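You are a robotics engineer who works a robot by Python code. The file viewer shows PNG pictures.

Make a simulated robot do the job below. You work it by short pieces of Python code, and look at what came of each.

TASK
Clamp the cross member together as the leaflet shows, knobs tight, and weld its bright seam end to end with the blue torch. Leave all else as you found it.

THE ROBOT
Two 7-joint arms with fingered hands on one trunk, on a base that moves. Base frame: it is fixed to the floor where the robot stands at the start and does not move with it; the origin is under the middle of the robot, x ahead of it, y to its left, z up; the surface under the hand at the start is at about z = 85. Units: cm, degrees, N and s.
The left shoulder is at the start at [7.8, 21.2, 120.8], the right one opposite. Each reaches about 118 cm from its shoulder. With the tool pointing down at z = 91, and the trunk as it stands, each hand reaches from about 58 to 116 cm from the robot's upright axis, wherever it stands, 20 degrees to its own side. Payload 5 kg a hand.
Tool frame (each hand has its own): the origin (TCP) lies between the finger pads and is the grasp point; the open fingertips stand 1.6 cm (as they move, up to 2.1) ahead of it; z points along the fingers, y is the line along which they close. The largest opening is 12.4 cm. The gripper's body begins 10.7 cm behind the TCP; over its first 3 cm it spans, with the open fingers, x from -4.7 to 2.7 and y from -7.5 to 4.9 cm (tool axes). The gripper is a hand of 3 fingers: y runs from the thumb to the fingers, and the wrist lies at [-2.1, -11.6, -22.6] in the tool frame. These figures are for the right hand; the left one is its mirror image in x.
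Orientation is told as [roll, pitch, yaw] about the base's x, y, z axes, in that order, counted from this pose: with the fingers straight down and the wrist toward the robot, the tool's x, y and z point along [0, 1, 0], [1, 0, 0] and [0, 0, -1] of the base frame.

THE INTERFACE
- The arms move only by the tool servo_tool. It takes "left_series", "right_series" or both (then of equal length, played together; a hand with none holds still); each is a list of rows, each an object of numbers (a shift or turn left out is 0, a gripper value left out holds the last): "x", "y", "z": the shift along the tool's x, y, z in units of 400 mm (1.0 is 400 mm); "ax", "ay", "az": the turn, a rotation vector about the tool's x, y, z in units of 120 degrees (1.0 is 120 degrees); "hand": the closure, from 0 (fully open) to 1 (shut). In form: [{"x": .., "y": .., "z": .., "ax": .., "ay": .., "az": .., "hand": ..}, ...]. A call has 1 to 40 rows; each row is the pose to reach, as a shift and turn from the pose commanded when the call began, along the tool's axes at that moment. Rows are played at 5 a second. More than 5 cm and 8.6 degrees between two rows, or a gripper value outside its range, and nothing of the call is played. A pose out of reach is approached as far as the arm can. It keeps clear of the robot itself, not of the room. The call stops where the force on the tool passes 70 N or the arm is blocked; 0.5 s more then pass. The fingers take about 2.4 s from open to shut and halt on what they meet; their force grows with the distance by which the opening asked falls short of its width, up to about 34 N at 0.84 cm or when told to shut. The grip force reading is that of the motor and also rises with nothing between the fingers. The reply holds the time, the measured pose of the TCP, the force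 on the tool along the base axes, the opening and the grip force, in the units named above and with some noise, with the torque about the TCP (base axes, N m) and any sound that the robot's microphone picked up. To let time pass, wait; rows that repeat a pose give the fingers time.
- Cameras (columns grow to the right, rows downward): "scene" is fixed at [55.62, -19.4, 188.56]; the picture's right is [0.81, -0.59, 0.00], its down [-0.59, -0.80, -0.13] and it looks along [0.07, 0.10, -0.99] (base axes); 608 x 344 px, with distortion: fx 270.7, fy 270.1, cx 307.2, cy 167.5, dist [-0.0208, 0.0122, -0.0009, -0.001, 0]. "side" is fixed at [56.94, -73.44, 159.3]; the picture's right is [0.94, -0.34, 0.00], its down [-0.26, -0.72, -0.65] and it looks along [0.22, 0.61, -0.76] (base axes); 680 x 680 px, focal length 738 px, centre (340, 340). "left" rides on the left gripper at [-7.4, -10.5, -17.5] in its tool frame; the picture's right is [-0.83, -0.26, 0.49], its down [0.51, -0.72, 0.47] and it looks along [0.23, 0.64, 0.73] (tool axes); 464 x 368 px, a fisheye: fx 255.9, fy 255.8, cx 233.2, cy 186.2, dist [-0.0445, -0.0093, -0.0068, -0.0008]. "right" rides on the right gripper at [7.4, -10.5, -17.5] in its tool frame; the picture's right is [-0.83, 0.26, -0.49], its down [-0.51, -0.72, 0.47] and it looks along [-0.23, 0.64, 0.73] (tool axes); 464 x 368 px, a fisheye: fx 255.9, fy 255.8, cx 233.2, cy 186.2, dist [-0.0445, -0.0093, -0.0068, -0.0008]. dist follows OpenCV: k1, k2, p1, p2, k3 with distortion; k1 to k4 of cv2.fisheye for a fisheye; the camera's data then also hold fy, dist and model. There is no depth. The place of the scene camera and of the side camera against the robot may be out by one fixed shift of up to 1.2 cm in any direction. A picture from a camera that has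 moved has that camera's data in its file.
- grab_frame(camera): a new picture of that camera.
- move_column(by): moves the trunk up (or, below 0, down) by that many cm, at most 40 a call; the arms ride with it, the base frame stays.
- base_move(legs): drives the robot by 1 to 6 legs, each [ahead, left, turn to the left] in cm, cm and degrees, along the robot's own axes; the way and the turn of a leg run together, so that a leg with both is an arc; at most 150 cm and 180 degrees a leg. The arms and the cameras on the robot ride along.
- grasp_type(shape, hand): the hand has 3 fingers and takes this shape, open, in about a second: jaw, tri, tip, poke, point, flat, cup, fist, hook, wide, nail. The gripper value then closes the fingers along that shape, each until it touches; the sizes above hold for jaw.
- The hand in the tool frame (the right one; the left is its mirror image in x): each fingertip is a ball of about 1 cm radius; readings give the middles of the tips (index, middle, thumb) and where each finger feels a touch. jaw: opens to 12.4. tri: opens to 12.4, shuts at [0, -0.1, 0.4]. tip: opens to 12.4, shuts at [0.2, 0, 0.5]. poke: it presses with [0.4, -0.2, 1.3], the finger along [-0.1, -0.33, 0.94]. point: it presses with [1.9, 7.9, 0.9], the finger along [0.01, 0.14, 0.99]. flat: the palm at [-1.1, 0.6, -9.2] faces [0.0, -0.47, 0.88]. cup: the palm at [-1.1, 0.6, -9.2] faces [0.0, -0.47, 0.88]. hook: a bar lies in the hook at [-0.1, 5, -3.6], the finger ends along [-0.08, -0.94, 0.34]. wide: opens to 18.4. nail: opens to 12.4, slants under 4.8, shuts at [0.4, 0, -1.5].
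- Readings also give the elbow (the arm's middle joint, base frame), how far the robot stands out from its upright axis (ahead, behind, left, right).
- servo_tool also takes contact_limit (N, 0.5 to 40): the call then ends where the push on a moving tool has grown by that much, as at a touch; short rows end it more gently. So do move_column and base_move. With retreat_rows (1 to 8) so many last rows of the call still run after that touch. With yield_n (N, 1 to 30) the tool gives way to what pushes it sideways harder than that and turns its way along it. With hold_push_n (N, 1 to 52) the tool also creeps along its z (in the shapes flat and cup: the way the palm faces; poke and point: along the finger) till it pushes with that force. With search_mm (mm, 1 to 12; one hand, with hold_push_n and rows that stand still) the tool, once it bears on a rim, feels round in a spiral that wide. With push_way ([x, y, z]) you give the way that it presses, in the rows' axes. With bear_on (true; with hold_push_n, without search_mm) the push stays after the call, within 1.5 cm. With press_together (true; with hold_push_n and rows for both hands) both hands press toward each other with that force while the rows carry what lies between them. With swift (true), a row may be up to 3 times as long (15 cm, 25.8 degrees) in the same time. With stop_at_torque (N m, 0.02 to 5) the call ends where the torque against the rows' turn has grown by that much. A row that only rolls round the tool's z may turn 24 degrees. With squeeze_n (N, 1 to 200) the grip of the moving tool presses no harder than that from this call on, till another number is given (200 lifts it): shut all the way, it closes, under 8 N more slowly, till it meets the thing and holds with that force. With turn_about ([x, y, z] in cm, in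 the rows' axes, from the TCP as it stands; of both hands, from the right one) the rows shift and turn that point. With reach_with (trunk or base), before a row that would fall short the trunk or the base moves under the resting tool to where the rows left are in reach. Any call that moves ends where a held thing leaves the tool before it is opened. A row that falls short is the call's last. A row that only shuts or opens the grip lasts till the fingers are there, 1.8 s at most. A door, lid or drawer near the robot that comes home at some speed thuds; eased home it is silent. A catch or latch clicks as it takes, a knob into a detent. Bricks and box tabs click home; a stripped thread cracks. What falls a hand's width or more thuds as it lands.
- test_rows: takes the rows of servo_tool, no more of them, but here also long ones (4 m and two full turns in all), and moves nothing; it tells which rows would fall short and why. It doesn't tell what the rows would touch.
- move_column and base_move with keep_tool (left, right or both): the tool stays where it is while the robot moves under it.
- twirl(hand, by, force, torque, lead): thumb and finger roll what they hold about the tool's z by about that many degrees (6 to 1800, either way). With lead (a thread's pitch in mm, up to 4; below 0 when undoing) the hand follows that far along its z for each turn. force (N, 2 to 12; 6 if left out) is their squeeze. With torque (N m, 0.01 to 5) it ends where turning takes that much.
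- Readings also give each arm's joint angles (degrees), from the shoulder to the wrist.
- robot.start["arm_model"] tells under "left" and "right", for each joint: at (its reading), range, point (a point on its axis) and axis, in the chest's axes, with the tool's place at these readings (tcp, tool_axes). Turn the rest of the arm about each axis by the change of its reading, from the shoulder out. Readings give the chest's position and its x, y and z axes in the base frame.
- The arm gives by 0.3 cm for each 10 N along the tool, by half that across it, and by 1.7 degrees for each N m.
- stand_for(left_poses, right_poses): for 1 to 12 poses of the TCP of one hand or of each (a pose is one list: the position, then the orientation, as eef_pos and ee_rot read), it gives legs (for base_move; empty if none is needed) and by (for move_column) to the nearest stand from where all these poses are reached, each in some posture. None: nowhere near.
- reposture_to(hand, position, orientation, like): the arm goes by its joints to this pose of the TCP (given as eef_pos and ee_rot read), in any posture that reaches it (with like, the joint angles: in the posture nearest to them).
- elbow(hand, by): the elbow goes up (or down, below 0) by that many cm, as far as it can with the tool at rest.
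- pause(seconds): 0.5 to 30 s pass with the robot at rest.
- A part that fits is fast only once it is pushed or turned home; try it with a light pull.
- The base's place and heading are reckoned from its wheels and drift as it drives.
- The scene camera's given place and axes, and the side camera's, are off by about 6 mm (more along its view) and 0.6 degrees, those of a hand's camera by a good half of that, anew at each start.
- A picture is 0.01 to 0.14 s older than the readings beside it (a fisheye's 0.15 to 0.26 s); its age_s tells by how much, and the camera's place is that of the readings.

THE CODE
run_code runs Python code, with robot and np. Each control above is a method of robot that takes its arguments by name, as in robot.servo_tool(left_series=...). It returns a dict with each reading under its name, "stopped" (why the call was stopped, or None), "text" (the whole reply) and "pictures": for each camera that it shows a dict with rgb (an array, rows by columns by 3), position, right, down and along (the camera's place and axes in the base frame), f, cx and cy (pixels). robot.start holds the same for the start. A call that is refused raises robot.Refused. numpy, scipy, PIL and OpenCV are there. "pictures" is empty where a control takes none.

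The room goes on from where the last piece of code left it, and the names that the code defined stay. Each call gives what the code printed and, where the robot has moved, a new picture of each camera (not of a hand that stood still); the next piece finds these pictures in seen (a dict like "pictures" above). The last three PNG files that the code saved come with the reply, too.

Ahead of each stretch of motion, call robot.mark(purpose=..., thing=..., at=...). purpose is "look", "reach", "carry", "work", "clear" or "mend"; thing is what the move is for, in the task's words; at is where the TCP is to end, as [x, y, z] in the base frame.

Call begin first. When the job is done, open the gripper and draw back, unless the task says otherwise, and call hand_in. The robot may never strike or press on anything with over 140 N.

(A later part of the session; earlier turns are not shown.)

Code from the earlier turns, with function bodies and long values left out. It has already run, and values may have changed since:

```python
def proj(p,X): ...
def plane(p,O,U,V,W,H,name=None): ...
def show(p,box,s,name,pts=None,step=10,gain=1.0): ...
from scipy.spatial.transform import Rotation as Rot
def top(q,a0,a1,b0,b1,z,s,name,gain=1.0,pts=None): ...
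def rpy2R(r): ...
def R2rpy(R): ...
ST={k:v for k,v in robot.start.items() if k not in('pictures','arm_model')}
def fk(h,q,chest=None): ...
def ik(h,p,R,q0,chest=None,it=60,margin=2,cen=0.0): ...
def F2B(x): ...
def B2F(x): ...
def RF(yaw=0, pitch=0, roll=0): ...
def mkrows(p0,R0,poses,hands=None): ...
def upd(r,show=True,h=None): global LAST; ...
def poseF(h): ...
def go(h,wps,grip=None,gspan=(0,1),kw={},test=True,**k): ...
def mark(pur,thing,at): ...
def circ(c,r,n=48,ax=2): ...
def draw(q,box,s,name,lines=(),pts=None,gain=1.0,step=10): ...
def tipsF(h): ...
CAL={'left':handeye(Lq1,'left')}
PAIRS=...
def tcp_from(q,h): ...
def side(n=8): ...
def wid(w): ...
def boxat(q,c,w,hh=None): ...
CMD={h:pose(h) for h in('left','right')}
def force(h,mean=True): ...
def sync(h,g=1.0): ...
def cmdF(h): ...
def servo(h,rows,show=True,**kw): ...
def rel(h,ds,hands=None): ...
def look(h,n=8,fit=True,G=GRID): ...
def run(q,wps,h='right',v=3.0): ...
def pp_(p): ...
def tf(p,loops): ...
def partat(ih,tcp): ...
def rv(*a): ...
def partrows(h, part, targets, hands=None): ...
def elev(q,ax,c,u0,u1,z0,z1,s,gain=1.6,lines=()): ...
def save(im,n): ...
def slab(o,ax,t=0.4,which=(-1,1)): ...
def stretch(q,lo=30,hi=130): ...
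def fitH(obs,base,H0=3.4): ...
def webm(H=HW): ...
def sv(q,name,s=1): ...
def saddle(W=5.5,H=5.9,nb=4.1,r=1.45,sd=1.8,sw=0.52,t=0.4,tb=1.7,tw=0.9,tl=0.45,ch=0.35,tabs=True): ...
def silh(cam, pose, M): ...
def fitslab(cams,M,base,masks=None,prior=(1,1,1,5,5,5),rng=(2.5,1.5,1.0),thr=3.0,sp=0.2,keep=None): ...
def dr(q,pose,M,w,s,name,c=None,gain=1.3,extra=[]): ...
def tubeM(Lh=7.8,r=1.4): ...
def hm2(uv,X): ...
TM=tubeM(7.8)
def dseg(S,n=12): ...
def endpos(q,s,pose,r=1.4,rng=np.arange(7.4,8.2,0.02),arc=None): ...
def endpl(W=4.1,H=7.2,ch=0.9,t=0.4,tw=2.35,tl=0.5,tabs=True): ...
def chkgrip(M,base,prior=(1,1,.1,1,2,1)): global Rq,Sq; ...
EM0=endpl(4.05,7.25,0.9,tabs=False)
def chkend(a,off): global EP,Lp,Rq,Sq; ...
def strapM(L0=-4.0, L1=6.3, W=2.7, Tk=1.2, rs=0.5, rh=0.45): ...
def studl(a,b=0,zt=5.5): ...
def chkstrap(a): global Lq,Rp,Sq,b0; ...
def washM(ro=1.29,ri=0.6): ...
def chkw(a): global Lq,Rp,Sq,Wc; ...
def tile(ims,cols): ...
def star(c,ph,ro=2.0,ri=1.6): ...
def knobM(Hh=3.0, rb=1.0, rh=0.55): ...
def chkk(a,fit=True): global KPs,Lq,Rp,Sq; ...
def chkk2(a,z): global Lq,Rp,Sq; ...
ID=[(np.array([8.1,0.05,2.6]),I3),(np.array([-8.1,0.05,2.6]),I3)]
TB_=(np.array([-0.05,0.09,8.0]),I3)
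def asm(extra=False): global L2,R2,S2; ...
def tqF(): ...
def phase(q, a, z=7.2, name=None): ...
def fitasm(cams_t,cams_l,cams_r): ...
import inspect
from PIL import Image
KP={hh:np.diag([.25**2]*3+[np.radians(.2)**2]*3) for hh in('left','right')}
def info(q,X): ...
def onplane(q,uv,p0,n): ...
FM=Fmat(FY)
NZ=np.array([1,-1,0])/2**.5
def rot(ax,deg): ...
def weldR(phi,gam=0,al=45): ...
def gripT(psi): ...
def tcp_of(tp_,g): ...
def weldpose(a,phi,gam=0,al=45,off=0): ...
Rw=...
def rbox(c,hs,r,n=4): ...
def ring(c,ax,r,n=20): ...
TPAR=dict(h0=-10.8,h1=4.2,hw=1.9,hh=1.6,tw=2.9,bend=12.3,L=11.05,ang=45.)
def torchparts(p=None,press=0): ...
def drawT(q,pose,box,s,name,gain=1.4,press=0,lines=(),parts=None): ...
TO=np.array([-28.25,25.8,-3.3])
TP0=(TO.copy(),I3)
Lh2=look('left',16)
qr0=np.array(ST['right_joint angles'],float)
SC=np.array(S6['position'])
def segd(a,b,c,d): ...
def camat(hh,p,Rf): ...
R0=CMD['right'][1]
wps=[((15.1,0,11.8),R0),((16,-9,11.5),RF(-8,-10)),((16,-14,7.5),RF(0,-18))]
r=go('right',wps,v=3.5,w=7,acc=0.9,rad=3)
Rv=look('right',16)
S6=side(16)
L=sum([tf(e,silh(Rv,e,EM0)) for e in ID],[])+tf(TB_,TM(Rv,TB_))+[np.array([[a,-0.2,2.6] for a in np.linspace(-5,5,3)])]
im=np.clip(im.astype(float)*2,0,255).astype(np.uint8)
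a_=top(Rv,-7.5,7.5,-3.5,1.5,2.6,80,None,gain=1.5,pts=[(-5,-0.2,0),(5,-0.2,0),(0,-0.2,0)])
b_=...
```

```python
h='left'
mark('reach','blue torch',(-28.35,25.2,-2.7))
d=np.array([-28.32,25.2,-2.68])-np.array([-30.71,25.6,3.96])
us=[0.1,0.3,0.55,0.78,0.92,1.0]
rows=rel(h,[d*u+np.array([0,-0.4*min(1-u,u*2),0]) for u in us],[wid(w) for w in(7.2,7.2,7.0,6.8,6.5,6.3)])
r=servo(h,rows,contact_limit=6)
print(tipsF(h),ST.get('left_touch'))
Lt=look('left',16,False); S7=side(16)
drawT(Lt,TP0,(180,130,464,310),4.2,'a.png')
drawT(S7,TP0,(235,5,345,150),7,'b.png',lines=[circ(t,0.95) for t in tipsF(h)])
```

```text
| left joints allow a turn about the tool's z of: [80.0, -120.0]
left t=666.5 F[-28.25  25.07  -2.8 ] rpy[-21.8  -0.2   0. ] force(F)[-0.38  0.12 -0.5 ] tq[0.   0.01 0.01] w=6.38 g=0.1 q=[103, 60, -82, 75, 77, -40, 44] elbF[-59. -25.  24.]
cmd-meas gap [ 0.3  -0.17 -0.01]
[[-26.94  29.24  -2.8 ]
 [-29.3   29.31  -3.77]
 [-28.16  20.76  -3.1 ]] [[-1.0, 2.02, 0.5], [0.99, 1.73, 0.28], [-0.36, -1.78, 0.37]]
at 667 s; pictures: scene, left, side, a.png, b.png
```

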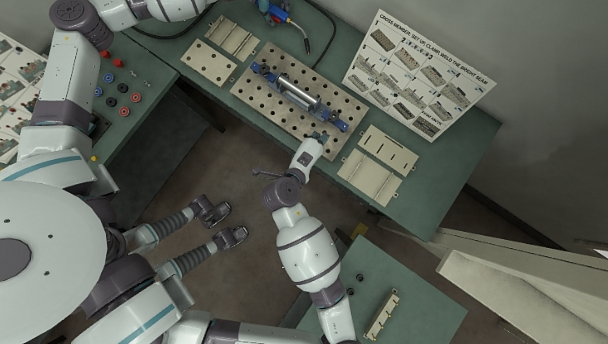

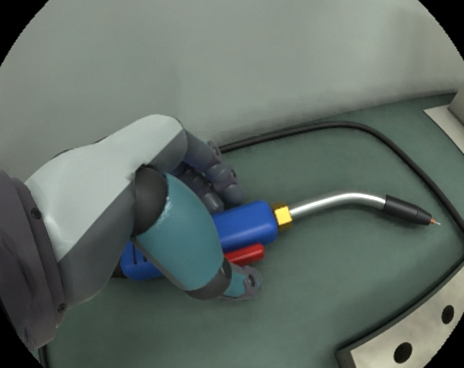

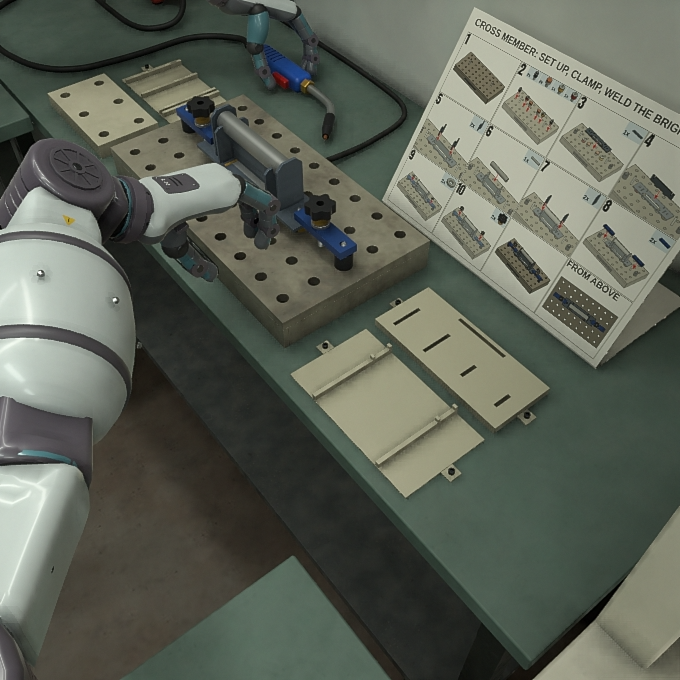

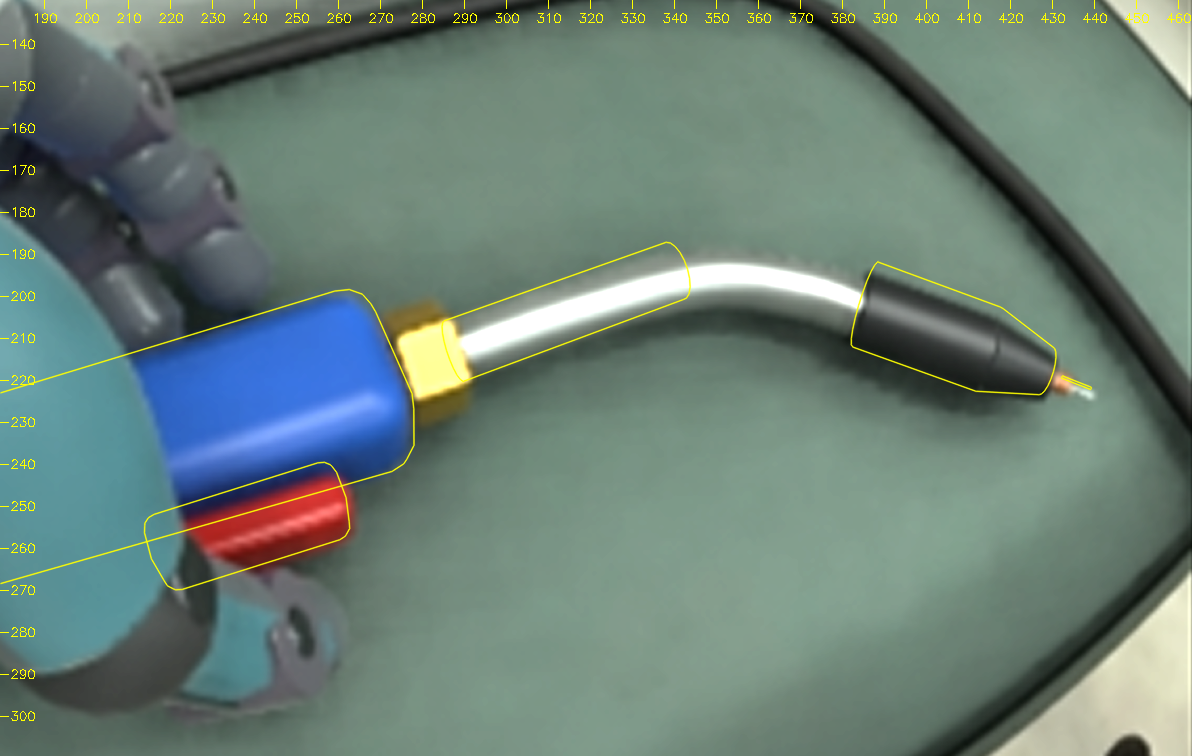

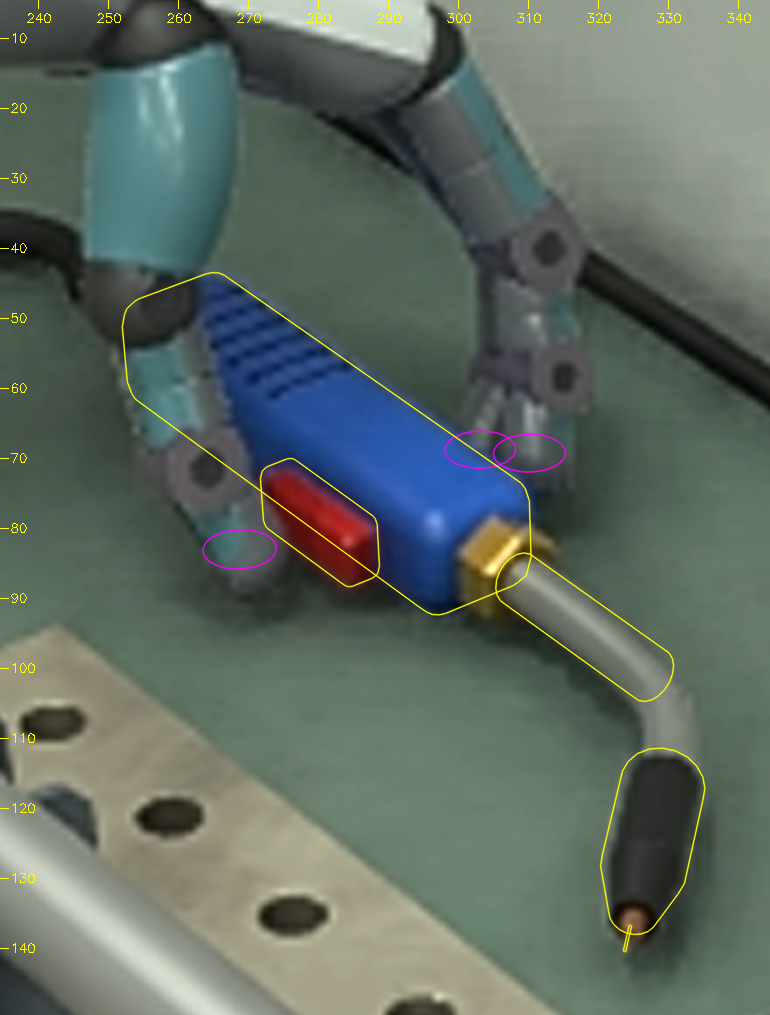

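```python
r=servo(h,[{'hand':wid(5.4)},{'hand':1.0},{'hand':1.0}],squeeze_n=8)
print(tipsF(h),ST['left_fingertips'],ST.get('left_touch')); print(r['text'][-200:])
Lt1=look('left',16,False); S7=side(16)
drawT(Lt1,TP0,(190,170,310,300),7,'a.png')
drawT(S7,TP0,(245,45,325,105),12,'b.png')
```

```text
| left_mean force: [0.42, 0.19, -0.16] | left_touch: [[-1.22, 2.27, 0.48], [1.15, 2.27, 0.45], [0.0, -2.32, 0.33]] | right_mean force: [0.1, 0.11, 0.08] | left joints allow a turn about the tool's z of: [80.0, -120.0] | heard: click
left t=668.8 F[-28.26  25.11  -2.83] rpy[-21.8  -0.1   0. ] force(F)[-0.05  0.46 -0.16] tq[-0.01 -0.01  0.01] w=4.31 g=7.6 q=[103, 60, -82, 75, 77, -40, 43] elbF[-59. -26.  24.]
[[-27.01  28.13  -2.78]
 [-29.1   28.2   -3.74]
 [-28.14  21.93  -3.15]] [[-1.18, 3.02, 0.42], [1.12, 3.08, 0.54], [0.01, -3.18, 0.34]] [[-1.22, 2.27, 0.48], [1.15, 2.27, 0.45], [0.0, -2.32, 0.33]]
 x, y, heading: [0.26, -0.07, -0.3]
stands out: [98.0, 27.0, 68.9, 64.8]
chest position: [6.02, -0.03, 121.76]
chest axes: [[0.8701, 0.0, -0.4929], [0.0, 1.0, 0.0], [0.4929, 0.0, 0.8701]]
heard: click
at 669 s; pictures: scene, left, side, a.png, b.png
```

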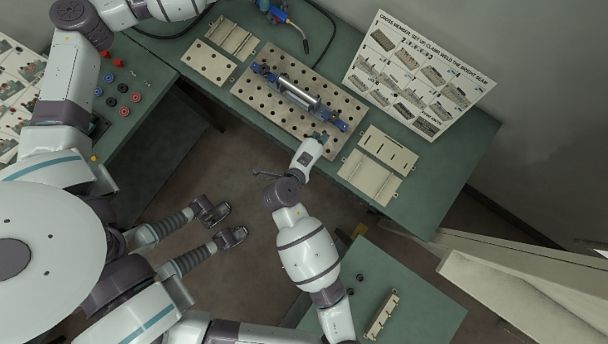

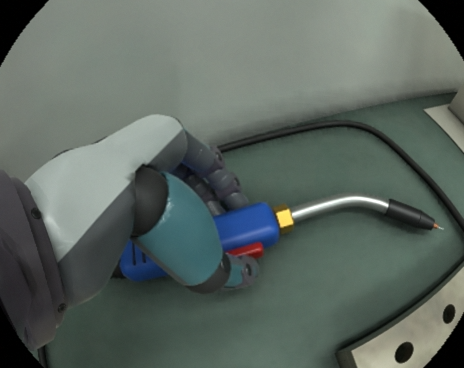

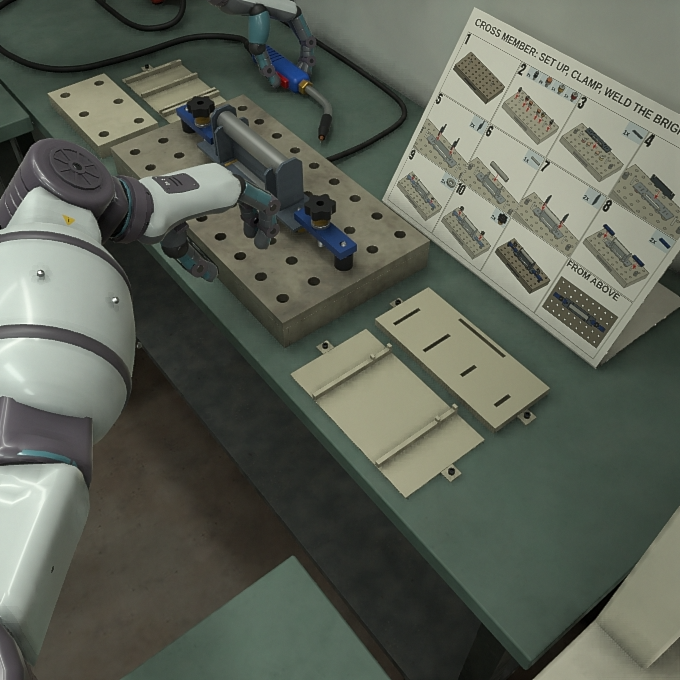

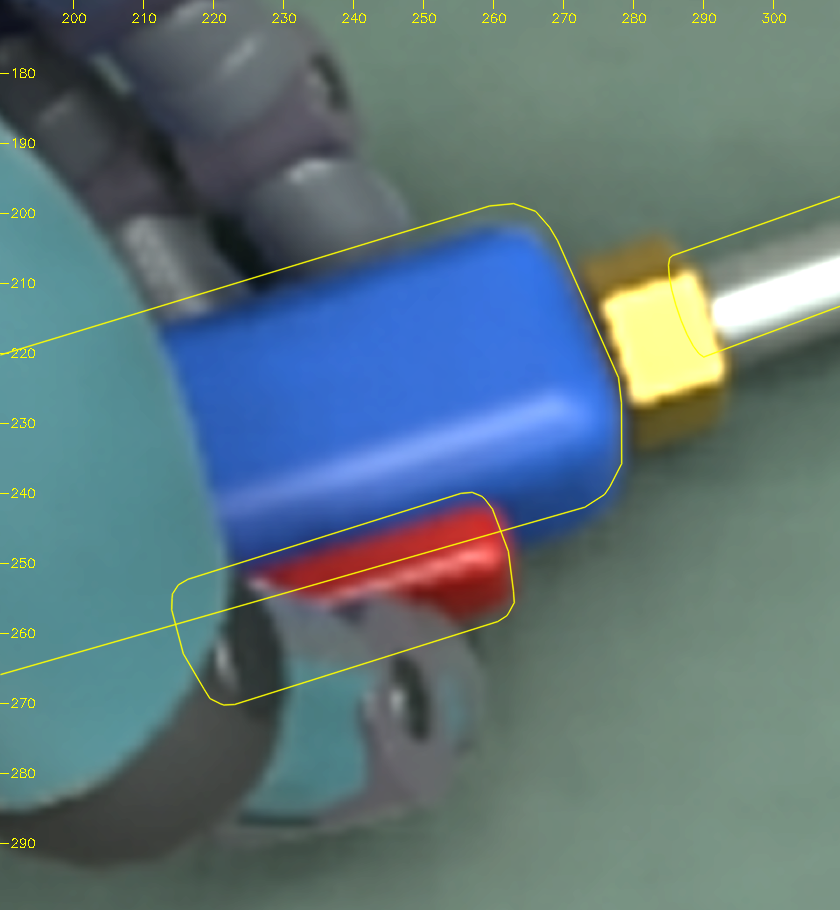

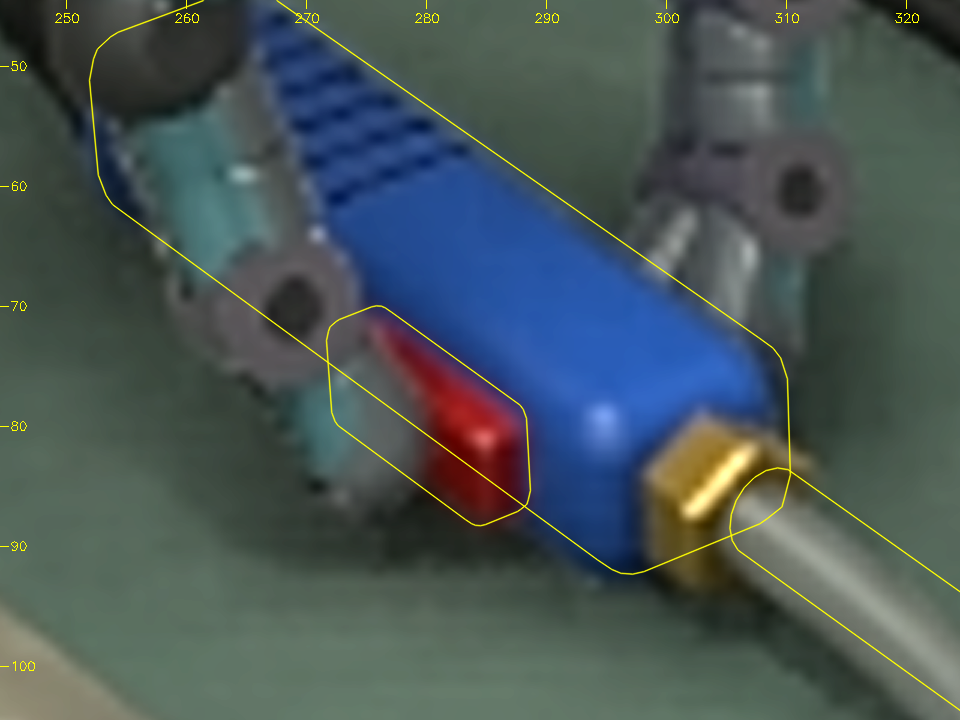

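```python
a_=show(Lt,(405,200,460,245),14,'x.png',gain=1.5); b_=show(Lt1,(405,200,460,245),14,'x.png',gain=1.5)
Image.fromarray(np.hstack([a_,b_])).save('x.png')
print(robot.start.keys())
print(robot.start['text'])
```

```text
dict_keys(['stopped', 'text', 'clock', 'left_eef_pos', 'left_ee_rot', 'left_wrist_force', 'left_ft_torque', 'left_gripper_width', 'left_grasp_force', 'left_shape', 'left_fingertips', 'left_joint angles', 'left_elbow', 'right_eef_pos', 'right_ee_rot', 'right_wrist_force', 'right_ft_torque', 'right_gripper_width', 'right_grasp_force', 'right_shape', 'right_fingertips', 'right_joint angles', 'right_elbow', 'trunk travel left (down, up)', 'robot x, y, heading', 'stands out', 'chest position', 'chest axes', 'pictures', 'arm_model'])
clock: 0.0
left_eef_pos: [71.1, -2.57, 98.07]
left_ee_rot: [0.0, 0.0, 0.0]
left_wrist_force: [1.3, -0.7, 0.3]
left_ft_torque: [-0.02, -0.05, 0.0]
left_gripper_width: 12.36
left_grasp_force: 0.1
left_shape: jaw
left_fingertips: [[-0.89, 7.04, 0.4], [1.59, 7.06, 0.51], [0.01, -7.2, 0.14]]
left_joint angles: [78.0, 12.9, -41.1, 114.1, 18.8, -113.4, 47.4]
left_elbow: [44.98, 29.53, 91.97]
right_eef_pos: [45.03, -48.77, 102.84]
right_ee_rot: [0.0, 0.0, 0.0]
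right_wrist_force: [0.3, -0.7, -0.7]
right_ft_torque: [0.01, -0.06, -0.01]
right_gripper_width: 12.35
right_grasp_force: 0.1
right_shape: jaw
right_fingertips: [[0.89, 7.05, 0.42], [-1.51, 7.17, 0.48], [0.03, -7.21, 0.21]]
right_joint angles: [37.4, 146.6, -43.0, 138.5, 34.9, -2.0, 92.9]
right_elbow: [5.32, -49.31, 159.48]
trunk travel left (down, up): [-40.3, 16.0]
robot x, y, heading: [0.26, -0.07, -0.3]
stands out: [80.7, 27.0, 37.9, 59.3]
chest position: [6.07, 0.08, 121.81]
chest axes: [[0.8705, 0.0, -0.4921], [0.0, 1.0, 0.0], [0.4921, 0.0, 0.8705]]
at 669 s; pictures: x.png
```

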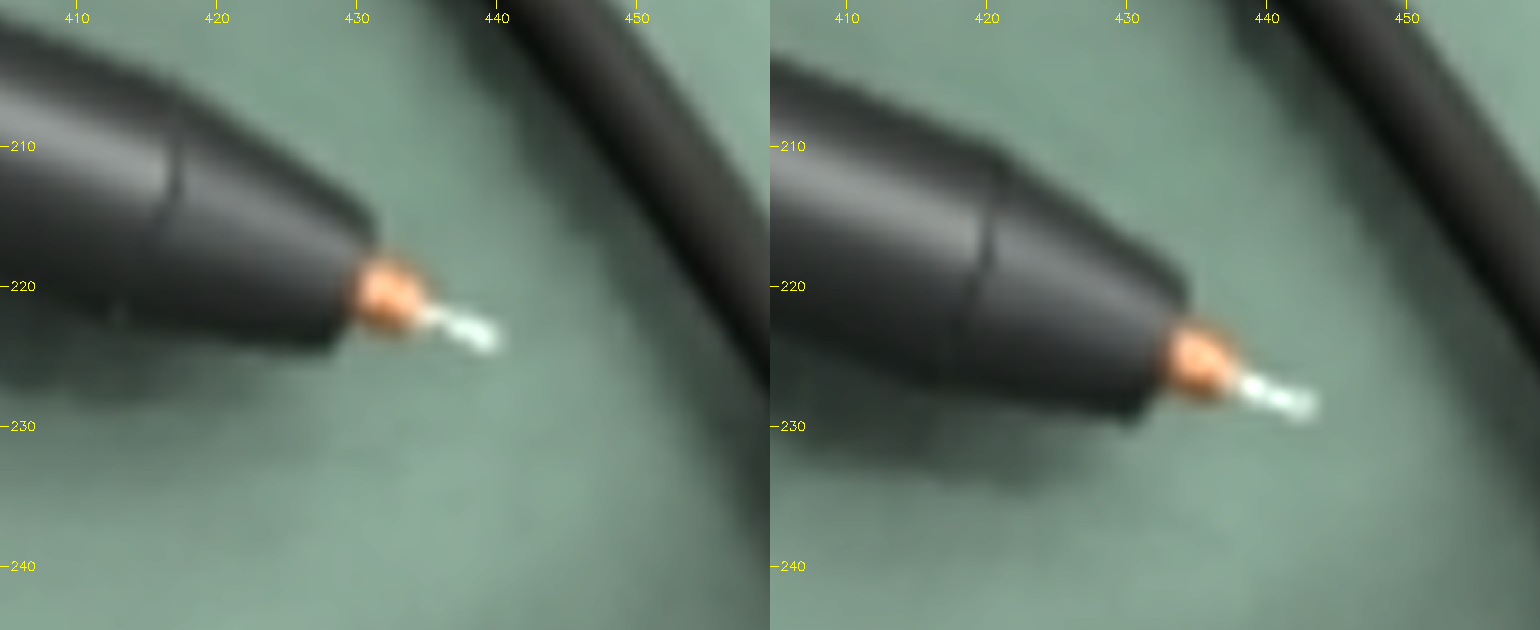

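```python
mark('carry','blue torch',(-28.3,25.1,2))
r=servo(h,[{'hand':1.0},{'hand':1.0}],squeeze_n=200)
print(ST['left_fingertips'],ST.get('left_touch'))
Lt2=look('left',12,False); p2=poseF(h)
r=servo(h,rel(h,[(0,0,z) for z in(0.4,1.2,2.4,3.6,4.4,4.6)]))
print(force(h),tqF(),ST['left_fingertips'],ST.get('left_touch')); print(r['text'][-80:])
Lt3=look('left',12,False); S7=side(12)
a_=show(Lt2,(405,200,460,245),11,'x.png',gain=1.5); b_=show(Lt3,(405,200,460,245),11,'x.png',gain=1.5)
Image.fromarray(np.hstack([a_,b_])).save('x.png')
```

```text
| left_mean force: [0.97, -0.13, 0.06] | left_touch: [[-1.25, 2.23, 0.47], [1.33, 2.27, 0.48], [-0.02, -2.32, 0.28]] | right_mean force: [0.36, -0.18, -0.17] | left joints allow a turn about the tool's z of: [80.0, -120.0]
left t=669.6 F[-28.26  25.11  -2.82] rpy[-21.8  -0.2   0. ] force(F)[0.42 0.88 0.06] tq[-0.02  0.02  0.01] w=3.75 g=33.8 q=[103, 60, -82, 75, 77, -40, 43] elbF[-59. -26.  24.]
[[-1.3, 2.84, 0.5], [1.31, 2.99, 0.47], [-0.01, -2.97, 0.35]] [[-1.25, 2.23, 0.47], [1.33, 2.27, 0.48], [-0.02, -2.32, 0.28]]
  | left_touch: [[-1.21, 2.2, 0.49], [1.28, 2.33, 0.52], [0.04, -2.35, 0.28]] | left joints allow a turn about the tool's z of: [90.0, -120.0]
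left t=671.8 F[-28.59  25.11   1.85] rpy[-22.   -0.3   0. ] force(F)[ 0.06 -0.13 -4.  ] tq[-0.   -0.1  -0.01] w=3.7 g=33.7 q=[107, 62, -82, 77, 78, -44, 43] elbF[-60. -26.  26.]
cmd-meas gap [-0.34  0.    0.18]
[-0.1 -0.1 -4. ] [-0.   -0.1  -0.01] [[-1.3, 2.84, 0.5], [1.31, 2.99, 0.47], [-0.04, -3.05, 0.23]] [[-1.21, 2.2, 0.49], [1.28, 2.33, 0.52], [0.04, -2.35, 0.28]]
xes: [[0.8693, -0.0001, -0.4943], [0.0, 1.0, -0.0002], [0.4943, 0.0002, 0.8693]]
at 672 s; pictures: scene, left, side, x.png
```

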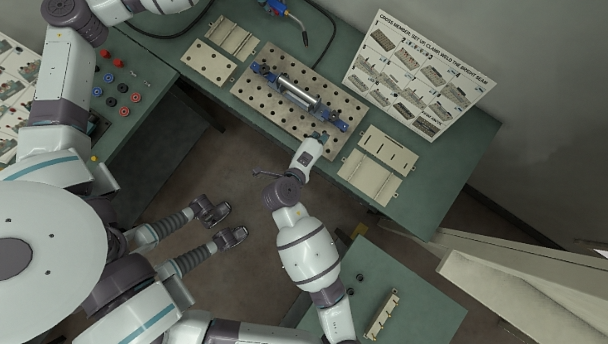

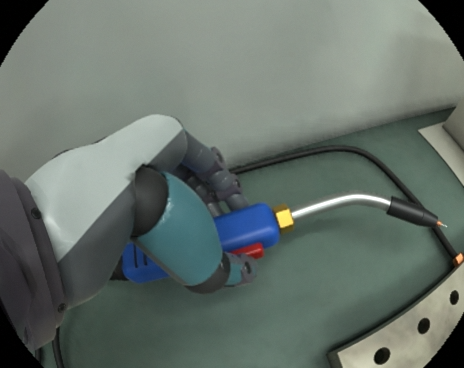

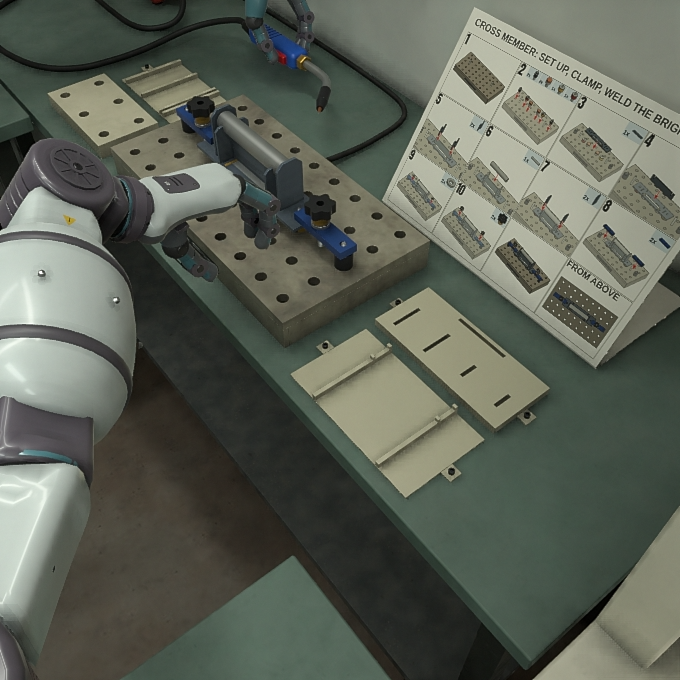

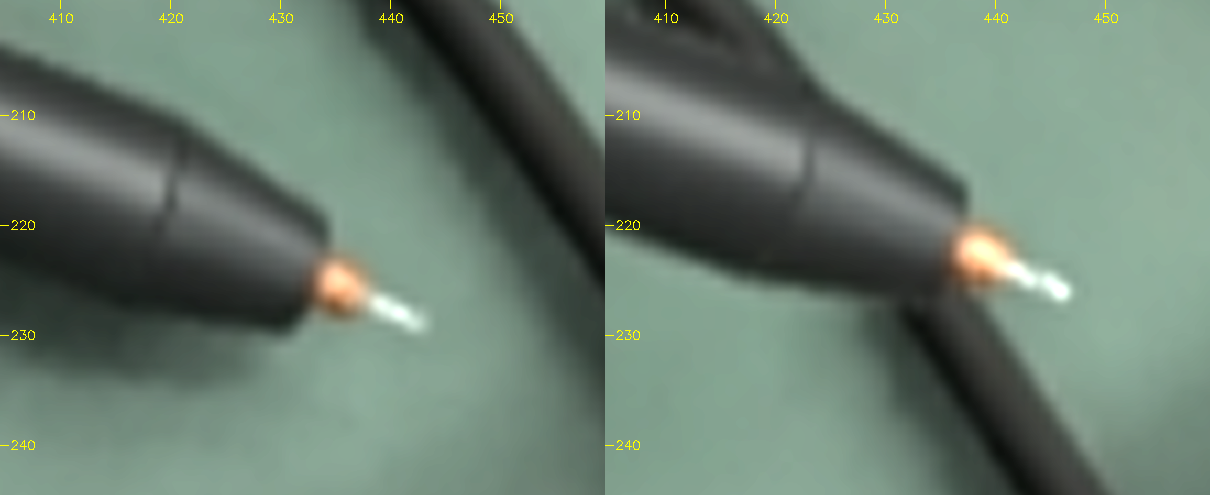

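```python
p2r=(np.array([-28.22,25.08,-2.82]),p2[1])
# torch pose in tool frame (from the bench pose, pressed grip)
TQ0=(TO+[0,-0.27,0],rot([0,0,1],-0.7))
TIN=(p2r[1].T@(TQ0[0]-p2r[0]),p2r[1].T@TQ0[1])
an=np.radians(45); WT=np.array([TPAR['bend']+TPAR['L']*np.cos(an),-TPAR['L']*np.sin(an),0]); print(TIN,WT)
def torch_of(tp_): return tp_[0]+tp_[1]@TIN[0],tp_[1]@TIN[1]
def tcp_for(tq): R=tq[1]@TIN[1].T; return tq[0]-R@TIN[0],R
RW=weldR(90)
def wpose(tip,yaw=0,R=None):
    R=rot([0,0,1],yaw)@(RW if R is None else R); return tcp_for((np.array(tip,float)-R@WT,R))
TPTS=np.array([WT,WT-3*NZ,WT-7*NZ,[12,0,0],[8,0,0],[4,0,0],[0,0,0],[-5,0,0],[-10,0,0],[-15,0,0],[-20,0,0]]); TRAD=np.array([0,1,1,.7,.7,2.3,2.3,2.3,2.3,1,1])
HP=np.array([[0,5,0],[0,-5,0],[0,6,-6],[0,-5,-6],[0,2,-11],[1,-4,-13],[1.5,-8,-18],[2.1,-11.6,-22.6],[-7.4,-10.5,-17.5]]); HR=np.array([2,2,3,3,4,4.5,4.5,6.5,3])
BOX={'fixture':([-22.5,-12.5,-5],[22.5,12.5,0]),'asm':([-8.5,-3,0],[8.5,3,9.9]),'knobL':([-21,-2,0],[-10,2,7.4]),'knobR':([10,-2,0],[21,2,7.4]),'leaflet':([8.4,16.5,-5],[50,40,22]),'bench':([-100,-17,-10],[60,40,-5]),'wall':([-150,39.7,-10],[100,60,200]),'welder':([-100,19,-5],[-67,38,26]),'rhand':([4,-38,4],[23,-8,27])}
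def boxd(P,b): return np.linalg.norm(np.maximum(0,np.maximum(np.array(b[0])-P,P-np.array(b[1]))),axis=-1)
def clear(qs,show_=False):
    res={k:[99,99] for k in BOX}; res['own']=[99,99]; tips=[]
    for q in qs:
        P,Q,pts,_=fk('left',q); tp_=(B2F(P),FM.T@Q); tq=torch_of(tp_); X=tq[0]+TPTS@tq[1].T; H=tp_[0]+HP@tp_[1].T
        e,w=B2F(pts[3]),B2F(pts[5]); FA=np.array([e+(w-e)*u for u in np.linspace(0,1,8)])
        for k,b in BOX.items():
            res[k][0]=min(res[k][0],(boxd(X,b)-TRAD).min()); res[k][1]=min(res[k][1],(boxd(H,b)-HR).min(),(boxd(FA,b)-8).min())
        res['own'][0]=min(res['own'][0],(np.linalg.norm(X[:,None]-FA[None],axis=2).min(1)-TRAD-8).min())
        tips.append(np.r_[tp_[0],X[0],X[-2],e])
    if show_: print(np.round(np.array(tips)[::max(1,len(tips)//10)]))
    return {k:tuple(int(round(x)) for x in v) for k,v in res.items()}
qc=np.array(ST['left_joint angles'],float); pc=poseF(h)
for zA in(8,14,20):
  oA=run(qc,[((-28.6,22,zA),FM@pc[1])],h='left'); qA=oA[-1,:7]
  for tipB in[(-5,-7,10),(-10,-7,13)]:
    PB,RB=wpose(tipB,5); qB,e=ik('left',F2B(PB),FM@RB,[118,56,-86,96,-19,73,24])
    qs=[qA+(qB-qA)*u for u in np.linspace(0,1,41)]
    print(zA,tipB,np.round(qA),np.round(qB),round(e,2),clear(qs,zA==14 and tipB[0]==-5))
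```

```text
(array([0.21, 0.45, 0.44]), array([[-0.93, -0.01, -0.37],
       [-0.01,  1.  ,  0.  ],
       [ 0.37,  0.01, -0.93]])) [20.14 -7.74  0.  ]
8 (-5, -7, 10) [111.  66. -81.  84.  77. -49.  47.] [124.  66. -83. 110. -18.  67.  33.] 0.0 {'fixture': (8, 9), 'asm': (4, 19), 'knobL': (8, 15), 'knobR': (12, 26), 'leaflet': (9, 19), 'bench': (10, 11), 'wall': (6, 7), 'welder': (17, 20), 'rhand': (2, 7), 'own': (14, 99)}
8 (-10, -7, 13) [111.  66. -81.  84.  77. -49.  47.] [126.  71. -82. 109. -16.  72.  34.] 0.0 {'fixture': (8, 9), 'asm': (5, 22), 'knobL': (8, 15), 'knobR': (17, 31), 'leaflet': (11, 24), 'bench': (10, 11), 'wall': (6, 7), 'welder': (17, 20), 'rhand': (6, 12), 'own': (14, 99)}
[[-29.  22.  14.  -9.  14.  14. -44.  23.  13. -62. -27.  29.]
 [-26.  25.  19.  -7.  16.  15. -41.  27.  19. -62. -27.  30.]
 [-23.  27.  24.  -5.  17.  17. -38.  30.  26. -62. -27.  30.]
 [-19.  26.  29.  -3.  16.  19. -33.  31.  33. -62. -27.  30.]
 [-15.  23.  34.  -1.  14.  21. -28.  29.  40. -62. -27.  31.]
 [-11.  18.  38.   1.  11.  22. -22.  25.  46. -62. -27.  31.]
 [ -7.  12.  40.   2.   6.  21. -16.  18.  50. -62. -28.  31.]
 [ -4.   5.  40.   2.   2.  20. -11.  10.  52. -63. -28.  32.]
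 [ -3.  -2.  38.   1.  -2.  17.  -7.   2.  52. -63. -28.  32.]
 [ -3.  -9.  35.  -1.  -5.  14.  -5.  -7.  49. -63. -28.  32.]
 [ -5. -14.  30.  -5.  -7.  10.  -4. -15.  45. -63. -28.  33.]]
14 (-5, -7, 10) [115.  66. -79.  84.  79. -55.  46.] [124.  66. -83. 110. -18.  67.  33.] 0.0 {'fixture': (10, 14), 'asm': (4, 19), 'knobL': (8, 16), 'knobR': (13, 26), 'leaflet': (9, 21), 'bench': (15, 17), 'wall': (7, 7), 'welder': (17, 21), 'rhand': (2, 7), 'own': (14, 99)}
14 (-10, -7, 13) [115.  66. -79.  84.  79. -55.  46.] [126.  71. -82. 109. -16.  72.  34.] 0.0 {'fixture': (13, 14), 'asm': (5, 22), 'knobL': (8, 16), 'knobR': (18, 31), 'leaflet': (11, 25), 'bench': (16, 17), 'wall': (7, 7), 'welder': (17, 21), 'rhand': (6, 13), 'own': (14, 99)}
20 (-5, -7, 10) [119.  65. -78.  83.  81. -60.  45.] [124.  66. -83. 110. -18.  67.  33.] 0.0 {'fixture': (10, 19), 'asm': (4, 19), 'knobL': (8, 19), 'knobR': (13, 26), 'leaflet': (9, 22), 'bench': (15, 23), 'wall': (7, 7), 'welder': (17, 23), 'rhand': (2, 7), 'own': (14, 99)}
20 (-10, -7, 13) [119.  65. -78.  83.  81. -60.  45.] [126.  71. -82. 109. -16.  72.  34.] 0.0 {'fixture': (13, 19), 'asm': (5, 22), 'knobL': (8, 19), 'knobR': (18, 31), 'leaflet': (13, 27), 'bench': (18, 23), 'wall': (7, 6), 'welder': (17, 23), 'rhand': (6, 13), 'own': (14, 99)}
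at 672 s; pictures: none, as the robot has not moved
```

```python
PB,RB=wpose((-8,-7,12),6)
mark('carry','blue torch',PB)
r=go(h,[((-28.6,23.5,11.5),None)],v=3.5,acc=1.2)
print(force(h),tqF())
qA=np.array(ST['left_joint angles'],float)
qB,e=ik('left',F2B(PB),FM@RB,[120,66,-80,110,-18,67,33]); print(np.round(qB),e,clear([qA+(qB-qA)*u for u in np.linspace(0,1,41)]))
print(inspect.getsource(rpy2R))
Rb=FM@RB
from scipy.optimize import least_squares
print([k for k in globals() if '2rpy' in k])
Lt4=look('left',8,False); show(Lt4,(405,200,460,245),11,'x.png',gain=1.5)
```

```text
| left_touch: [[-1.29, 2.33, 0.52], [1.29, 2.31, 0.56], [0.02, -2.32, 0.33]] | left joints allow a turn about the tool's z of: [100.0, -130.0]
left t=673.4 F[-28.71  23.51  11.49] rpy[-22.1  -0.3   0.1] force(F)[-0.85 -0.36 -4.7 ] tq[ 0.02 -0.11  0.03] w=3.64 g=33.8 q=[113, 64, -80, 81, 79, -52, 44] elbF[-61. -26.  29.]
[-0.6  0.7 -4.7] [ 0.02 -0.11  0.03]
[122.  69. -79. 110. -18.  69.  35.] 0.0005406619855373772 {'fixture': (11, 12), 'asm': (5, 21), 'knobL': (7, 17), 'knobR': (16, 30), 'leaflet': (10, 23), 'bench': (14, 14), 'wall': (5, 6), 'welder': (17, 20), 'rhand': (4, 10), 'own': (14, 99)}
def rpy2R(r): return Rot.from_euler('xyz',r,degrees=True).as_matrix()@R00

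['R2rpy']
at 673 s; pictures: scene, left, side, x.png
```

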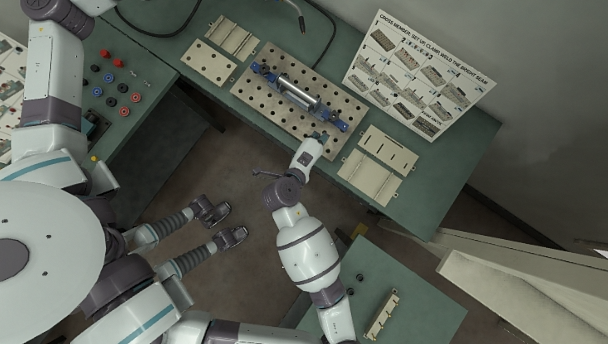

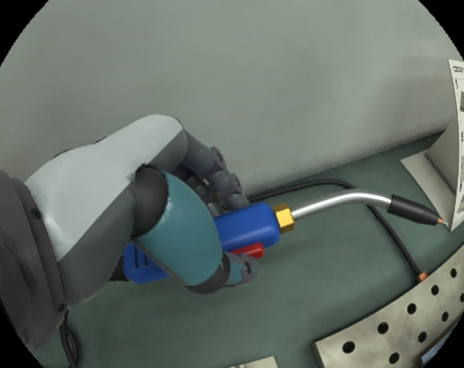

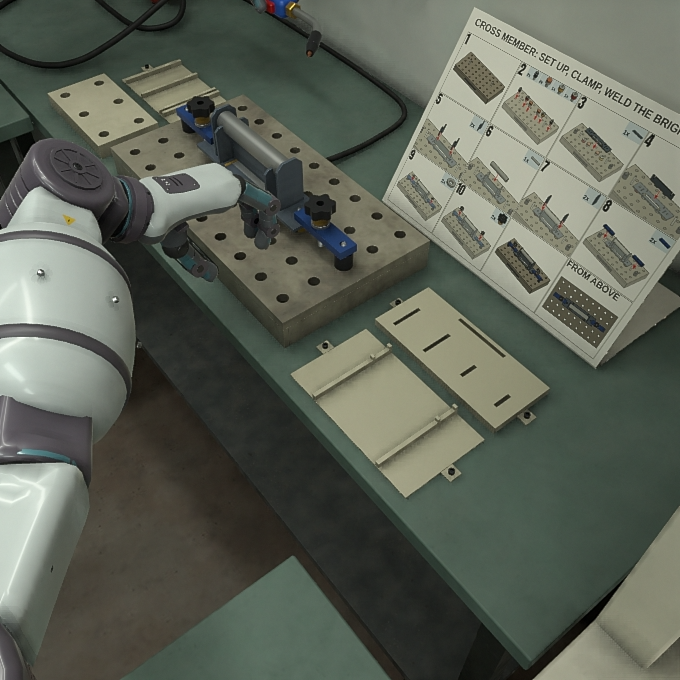

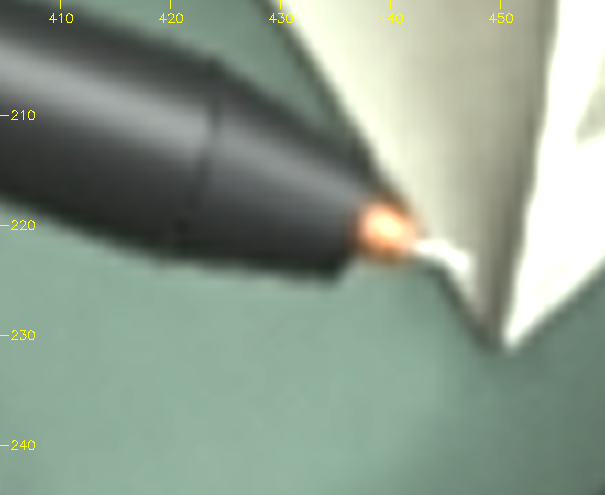

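```python
ori=R2rpy(Rb); print(ori, np.abs(rpy2R(ori)-Rb).max())
r=robot.reposture_to(hand='left',position=[float(x) for x in F2B(PB)],orientation=[float(x) for x in ori],like=[float(x) for x in qB])
upd(r,h=h); sync(h); KP[h]=np.diag([.1**2]*3+[np.radians(.2)**2]*3)
print(force(h),tqF(),ST['left_fingertips'],ST['left_touch']); print(r['text'][-200:])
Lw=look('left',12); Rw=look('right',12); Sw=side(12)
tq=torch_of(tcp_from(Lw,h)); print('tip nominal',tq[0]+tq[1]@WT)
drawT(Lw,tq,(200,130,464,310),4.2,'a.png'); drawT(Rw,tq,(60,0,260,160),5,'b.png'); drawT(Sw,tq,(90,0,340,220),4.5,'c.png')
```

```text
[  68.2   -0.7 -156.3] 5.551115123125783e-16
Traceback (most recent call last):
  File "code199", line 2, in <module>
    r=robot.reposture_to(hand='left',position=[float(x) for x in F2B(PB)],orientation=[float(x) for x in ori],like=[float(x) for x in qB])
Refused: it found no way there; nothing moved
at 673 s; pictures: scene, side
```

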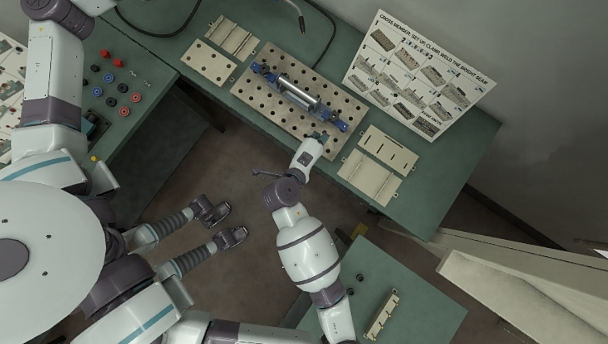

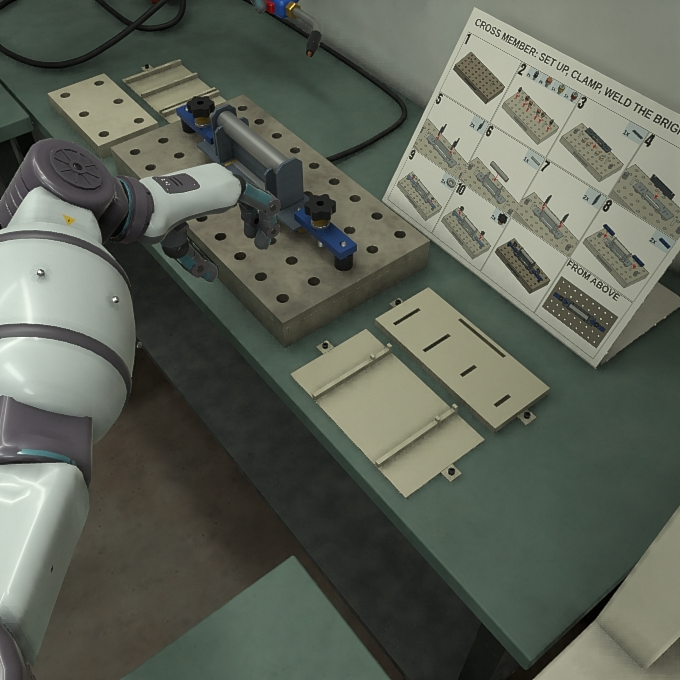

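```python
qA=np.array(ST['left_joint angles'],float)
def jrows(qa,qb,n,ease=True):
    p0,R0=CMD[h]; Pa,Qa,_,_=fk(h,qa); out=[]
    k=np.arange(1,n+1); st=np.minimum(1,np.minimum(k/3,(n-k+0.7)/3)); U=np.cumsum(st)/st.sum()
    for u in U:
        P,Q,_,_=fk(h,qa+(qb-qa)*u); out.append((P+(p0-Pa)*(1-u),Rot.from_rotvec((1-u)*Rot.from_matrix(R0@Qa.T).as_rotvec()).as_matrix()@Q))
    return out
ps=jrows(qA,qB,30)
print('max step',max(np.linalg.norm(a[0]-b[0]) for a,b in zip(ps,ps[1:])),max(np.degrees(Rot.from_matrix(a[1].T@b[1]).magnitude()) for a,b in zip(ps,ps[1:])))
ex=[wpose((-3.5,-2.6,5.0),9),wpose((-5,-0.4,2.8),11),wpose((0,-0.4,2.8),0),wpose((5,-0.4,2.8),-11)]
rows=mkrows(*CMD[h],ps+[(F2B(a),FM@b) for a,b in ex],None)
print(robot.test_rows(left_series=rows)['text'])
```

```text
max step 2.8340173176552423 6.6824416283165275
left hand would fall short: row 34 (row 34: joint 5, 7 at its end (1 is at the shoulder); short by 0.3 cm and 26.0 degrees; another posture of the arm reaches the last pose; with reach_with the robot looks for a place from which the rows are in reach)
left fingertips at the last pose, as now bent (base frame): [[66.8, 7.0, 111.8], [66.8, 6.1, 114.2], [72.7, 7.4, 113.0]]
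at 673 s; pictures: scene, side
```

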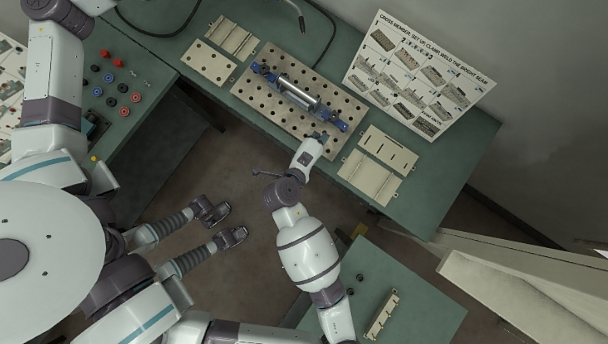

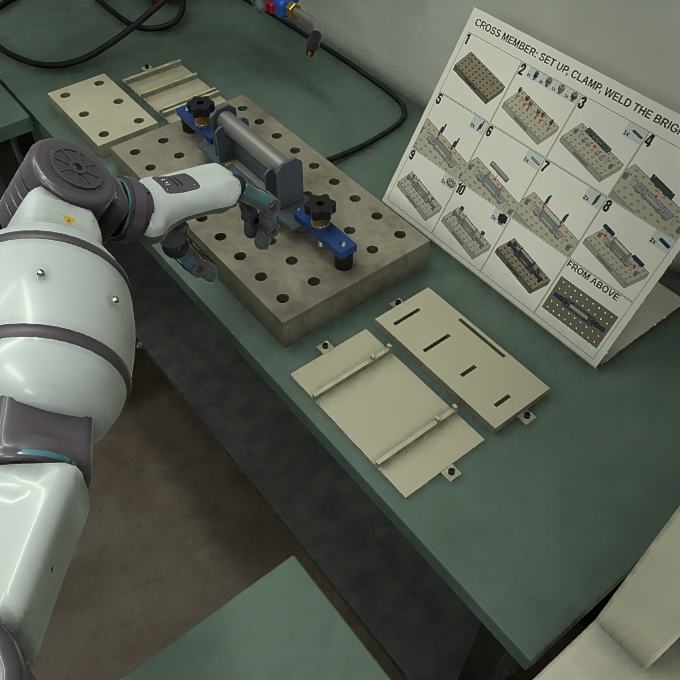

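```python
def dev(qa,qb):
    P=np.array([fk(h,qa+(qb-qa)*u)[0] for u in np.linspace(0,1,31)]); d=P[-1]-P[0]; d/=np.linalg.norm(d)
    r=P-P[0]; lin=P[0]+np.linspace(0,1,31)[:,None]*(P[-1]-P[0])
    return np.linalg.norm(r-np.outer(r@d,d),axis=1).max(), np.linalg.norm(P-lin,axis=1).max()
for u in(1,0.9,0.85,0.8,0.75): print(u,dev(qA,qA+(qB-qA)*u))
qM=qA+(qB-qA)*0.82; PM,QM,_,_=fk(h,qM); tqM=torch_of((B2F(PM),FM.T@QM)); print(np.round(qM),B2F(PM),tqM[0]+tqM[1]@WT)
mark('carry','blue torch',B2F(PM))
r=robot.reposture_to(hand='left',position=[float(x) for x in PM],orientation=[float(x) for x in R2rpy(QM)],like=[float(x) for x in qM])
upd(r,h=h); sync(h); KP[h]=np.diag([.1**2]*3+[np.radians(.2)**2]*3)
print(force(h),tqF(),ST['left_fingertips'],ST['left_touch']); print(r['text'][-200:])
Lw=look('left',12); Rw=look('right',12); Sw=side(12)
tq=torch_of(tcp_from(Lw,h)); print('tip nominal',tq[0]+tq[1]@WT)
drawT(Lw,tq,(200,130,464,310),4.2,'a.png')
```

```text
1 (np.float64(22.819921473844115), np.float64(22.86545646156192))
0.9 (np.float64(19.410698054855164), np.float64(19.49305179806966))
0.85 (np.float64(17.693150448059345), np.float64(17.791191730851686))
0.8 (np.float64(15.9872993921198), np.float64(16.097752816758437))
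0.75 (np.float64(14.308173481624475), np.float64(14.426848467657535))
[120.  68. -79. 105.  -0.  47.  36.] [-5.11 -3.82 39.16] [-1.3  -2.88 18.13]
Traceback (most recent call last):
  File "code201", line 8, in <module>
    r=robot.reposture_to(hand='left',position=[float(x) for x in PM],orientation=[float(x) for x in R2rpy(QM)],like=[float(x) for x in qM])
Refused: it found no way there; nothing moved
at 673 s; pictures: scene, side
```

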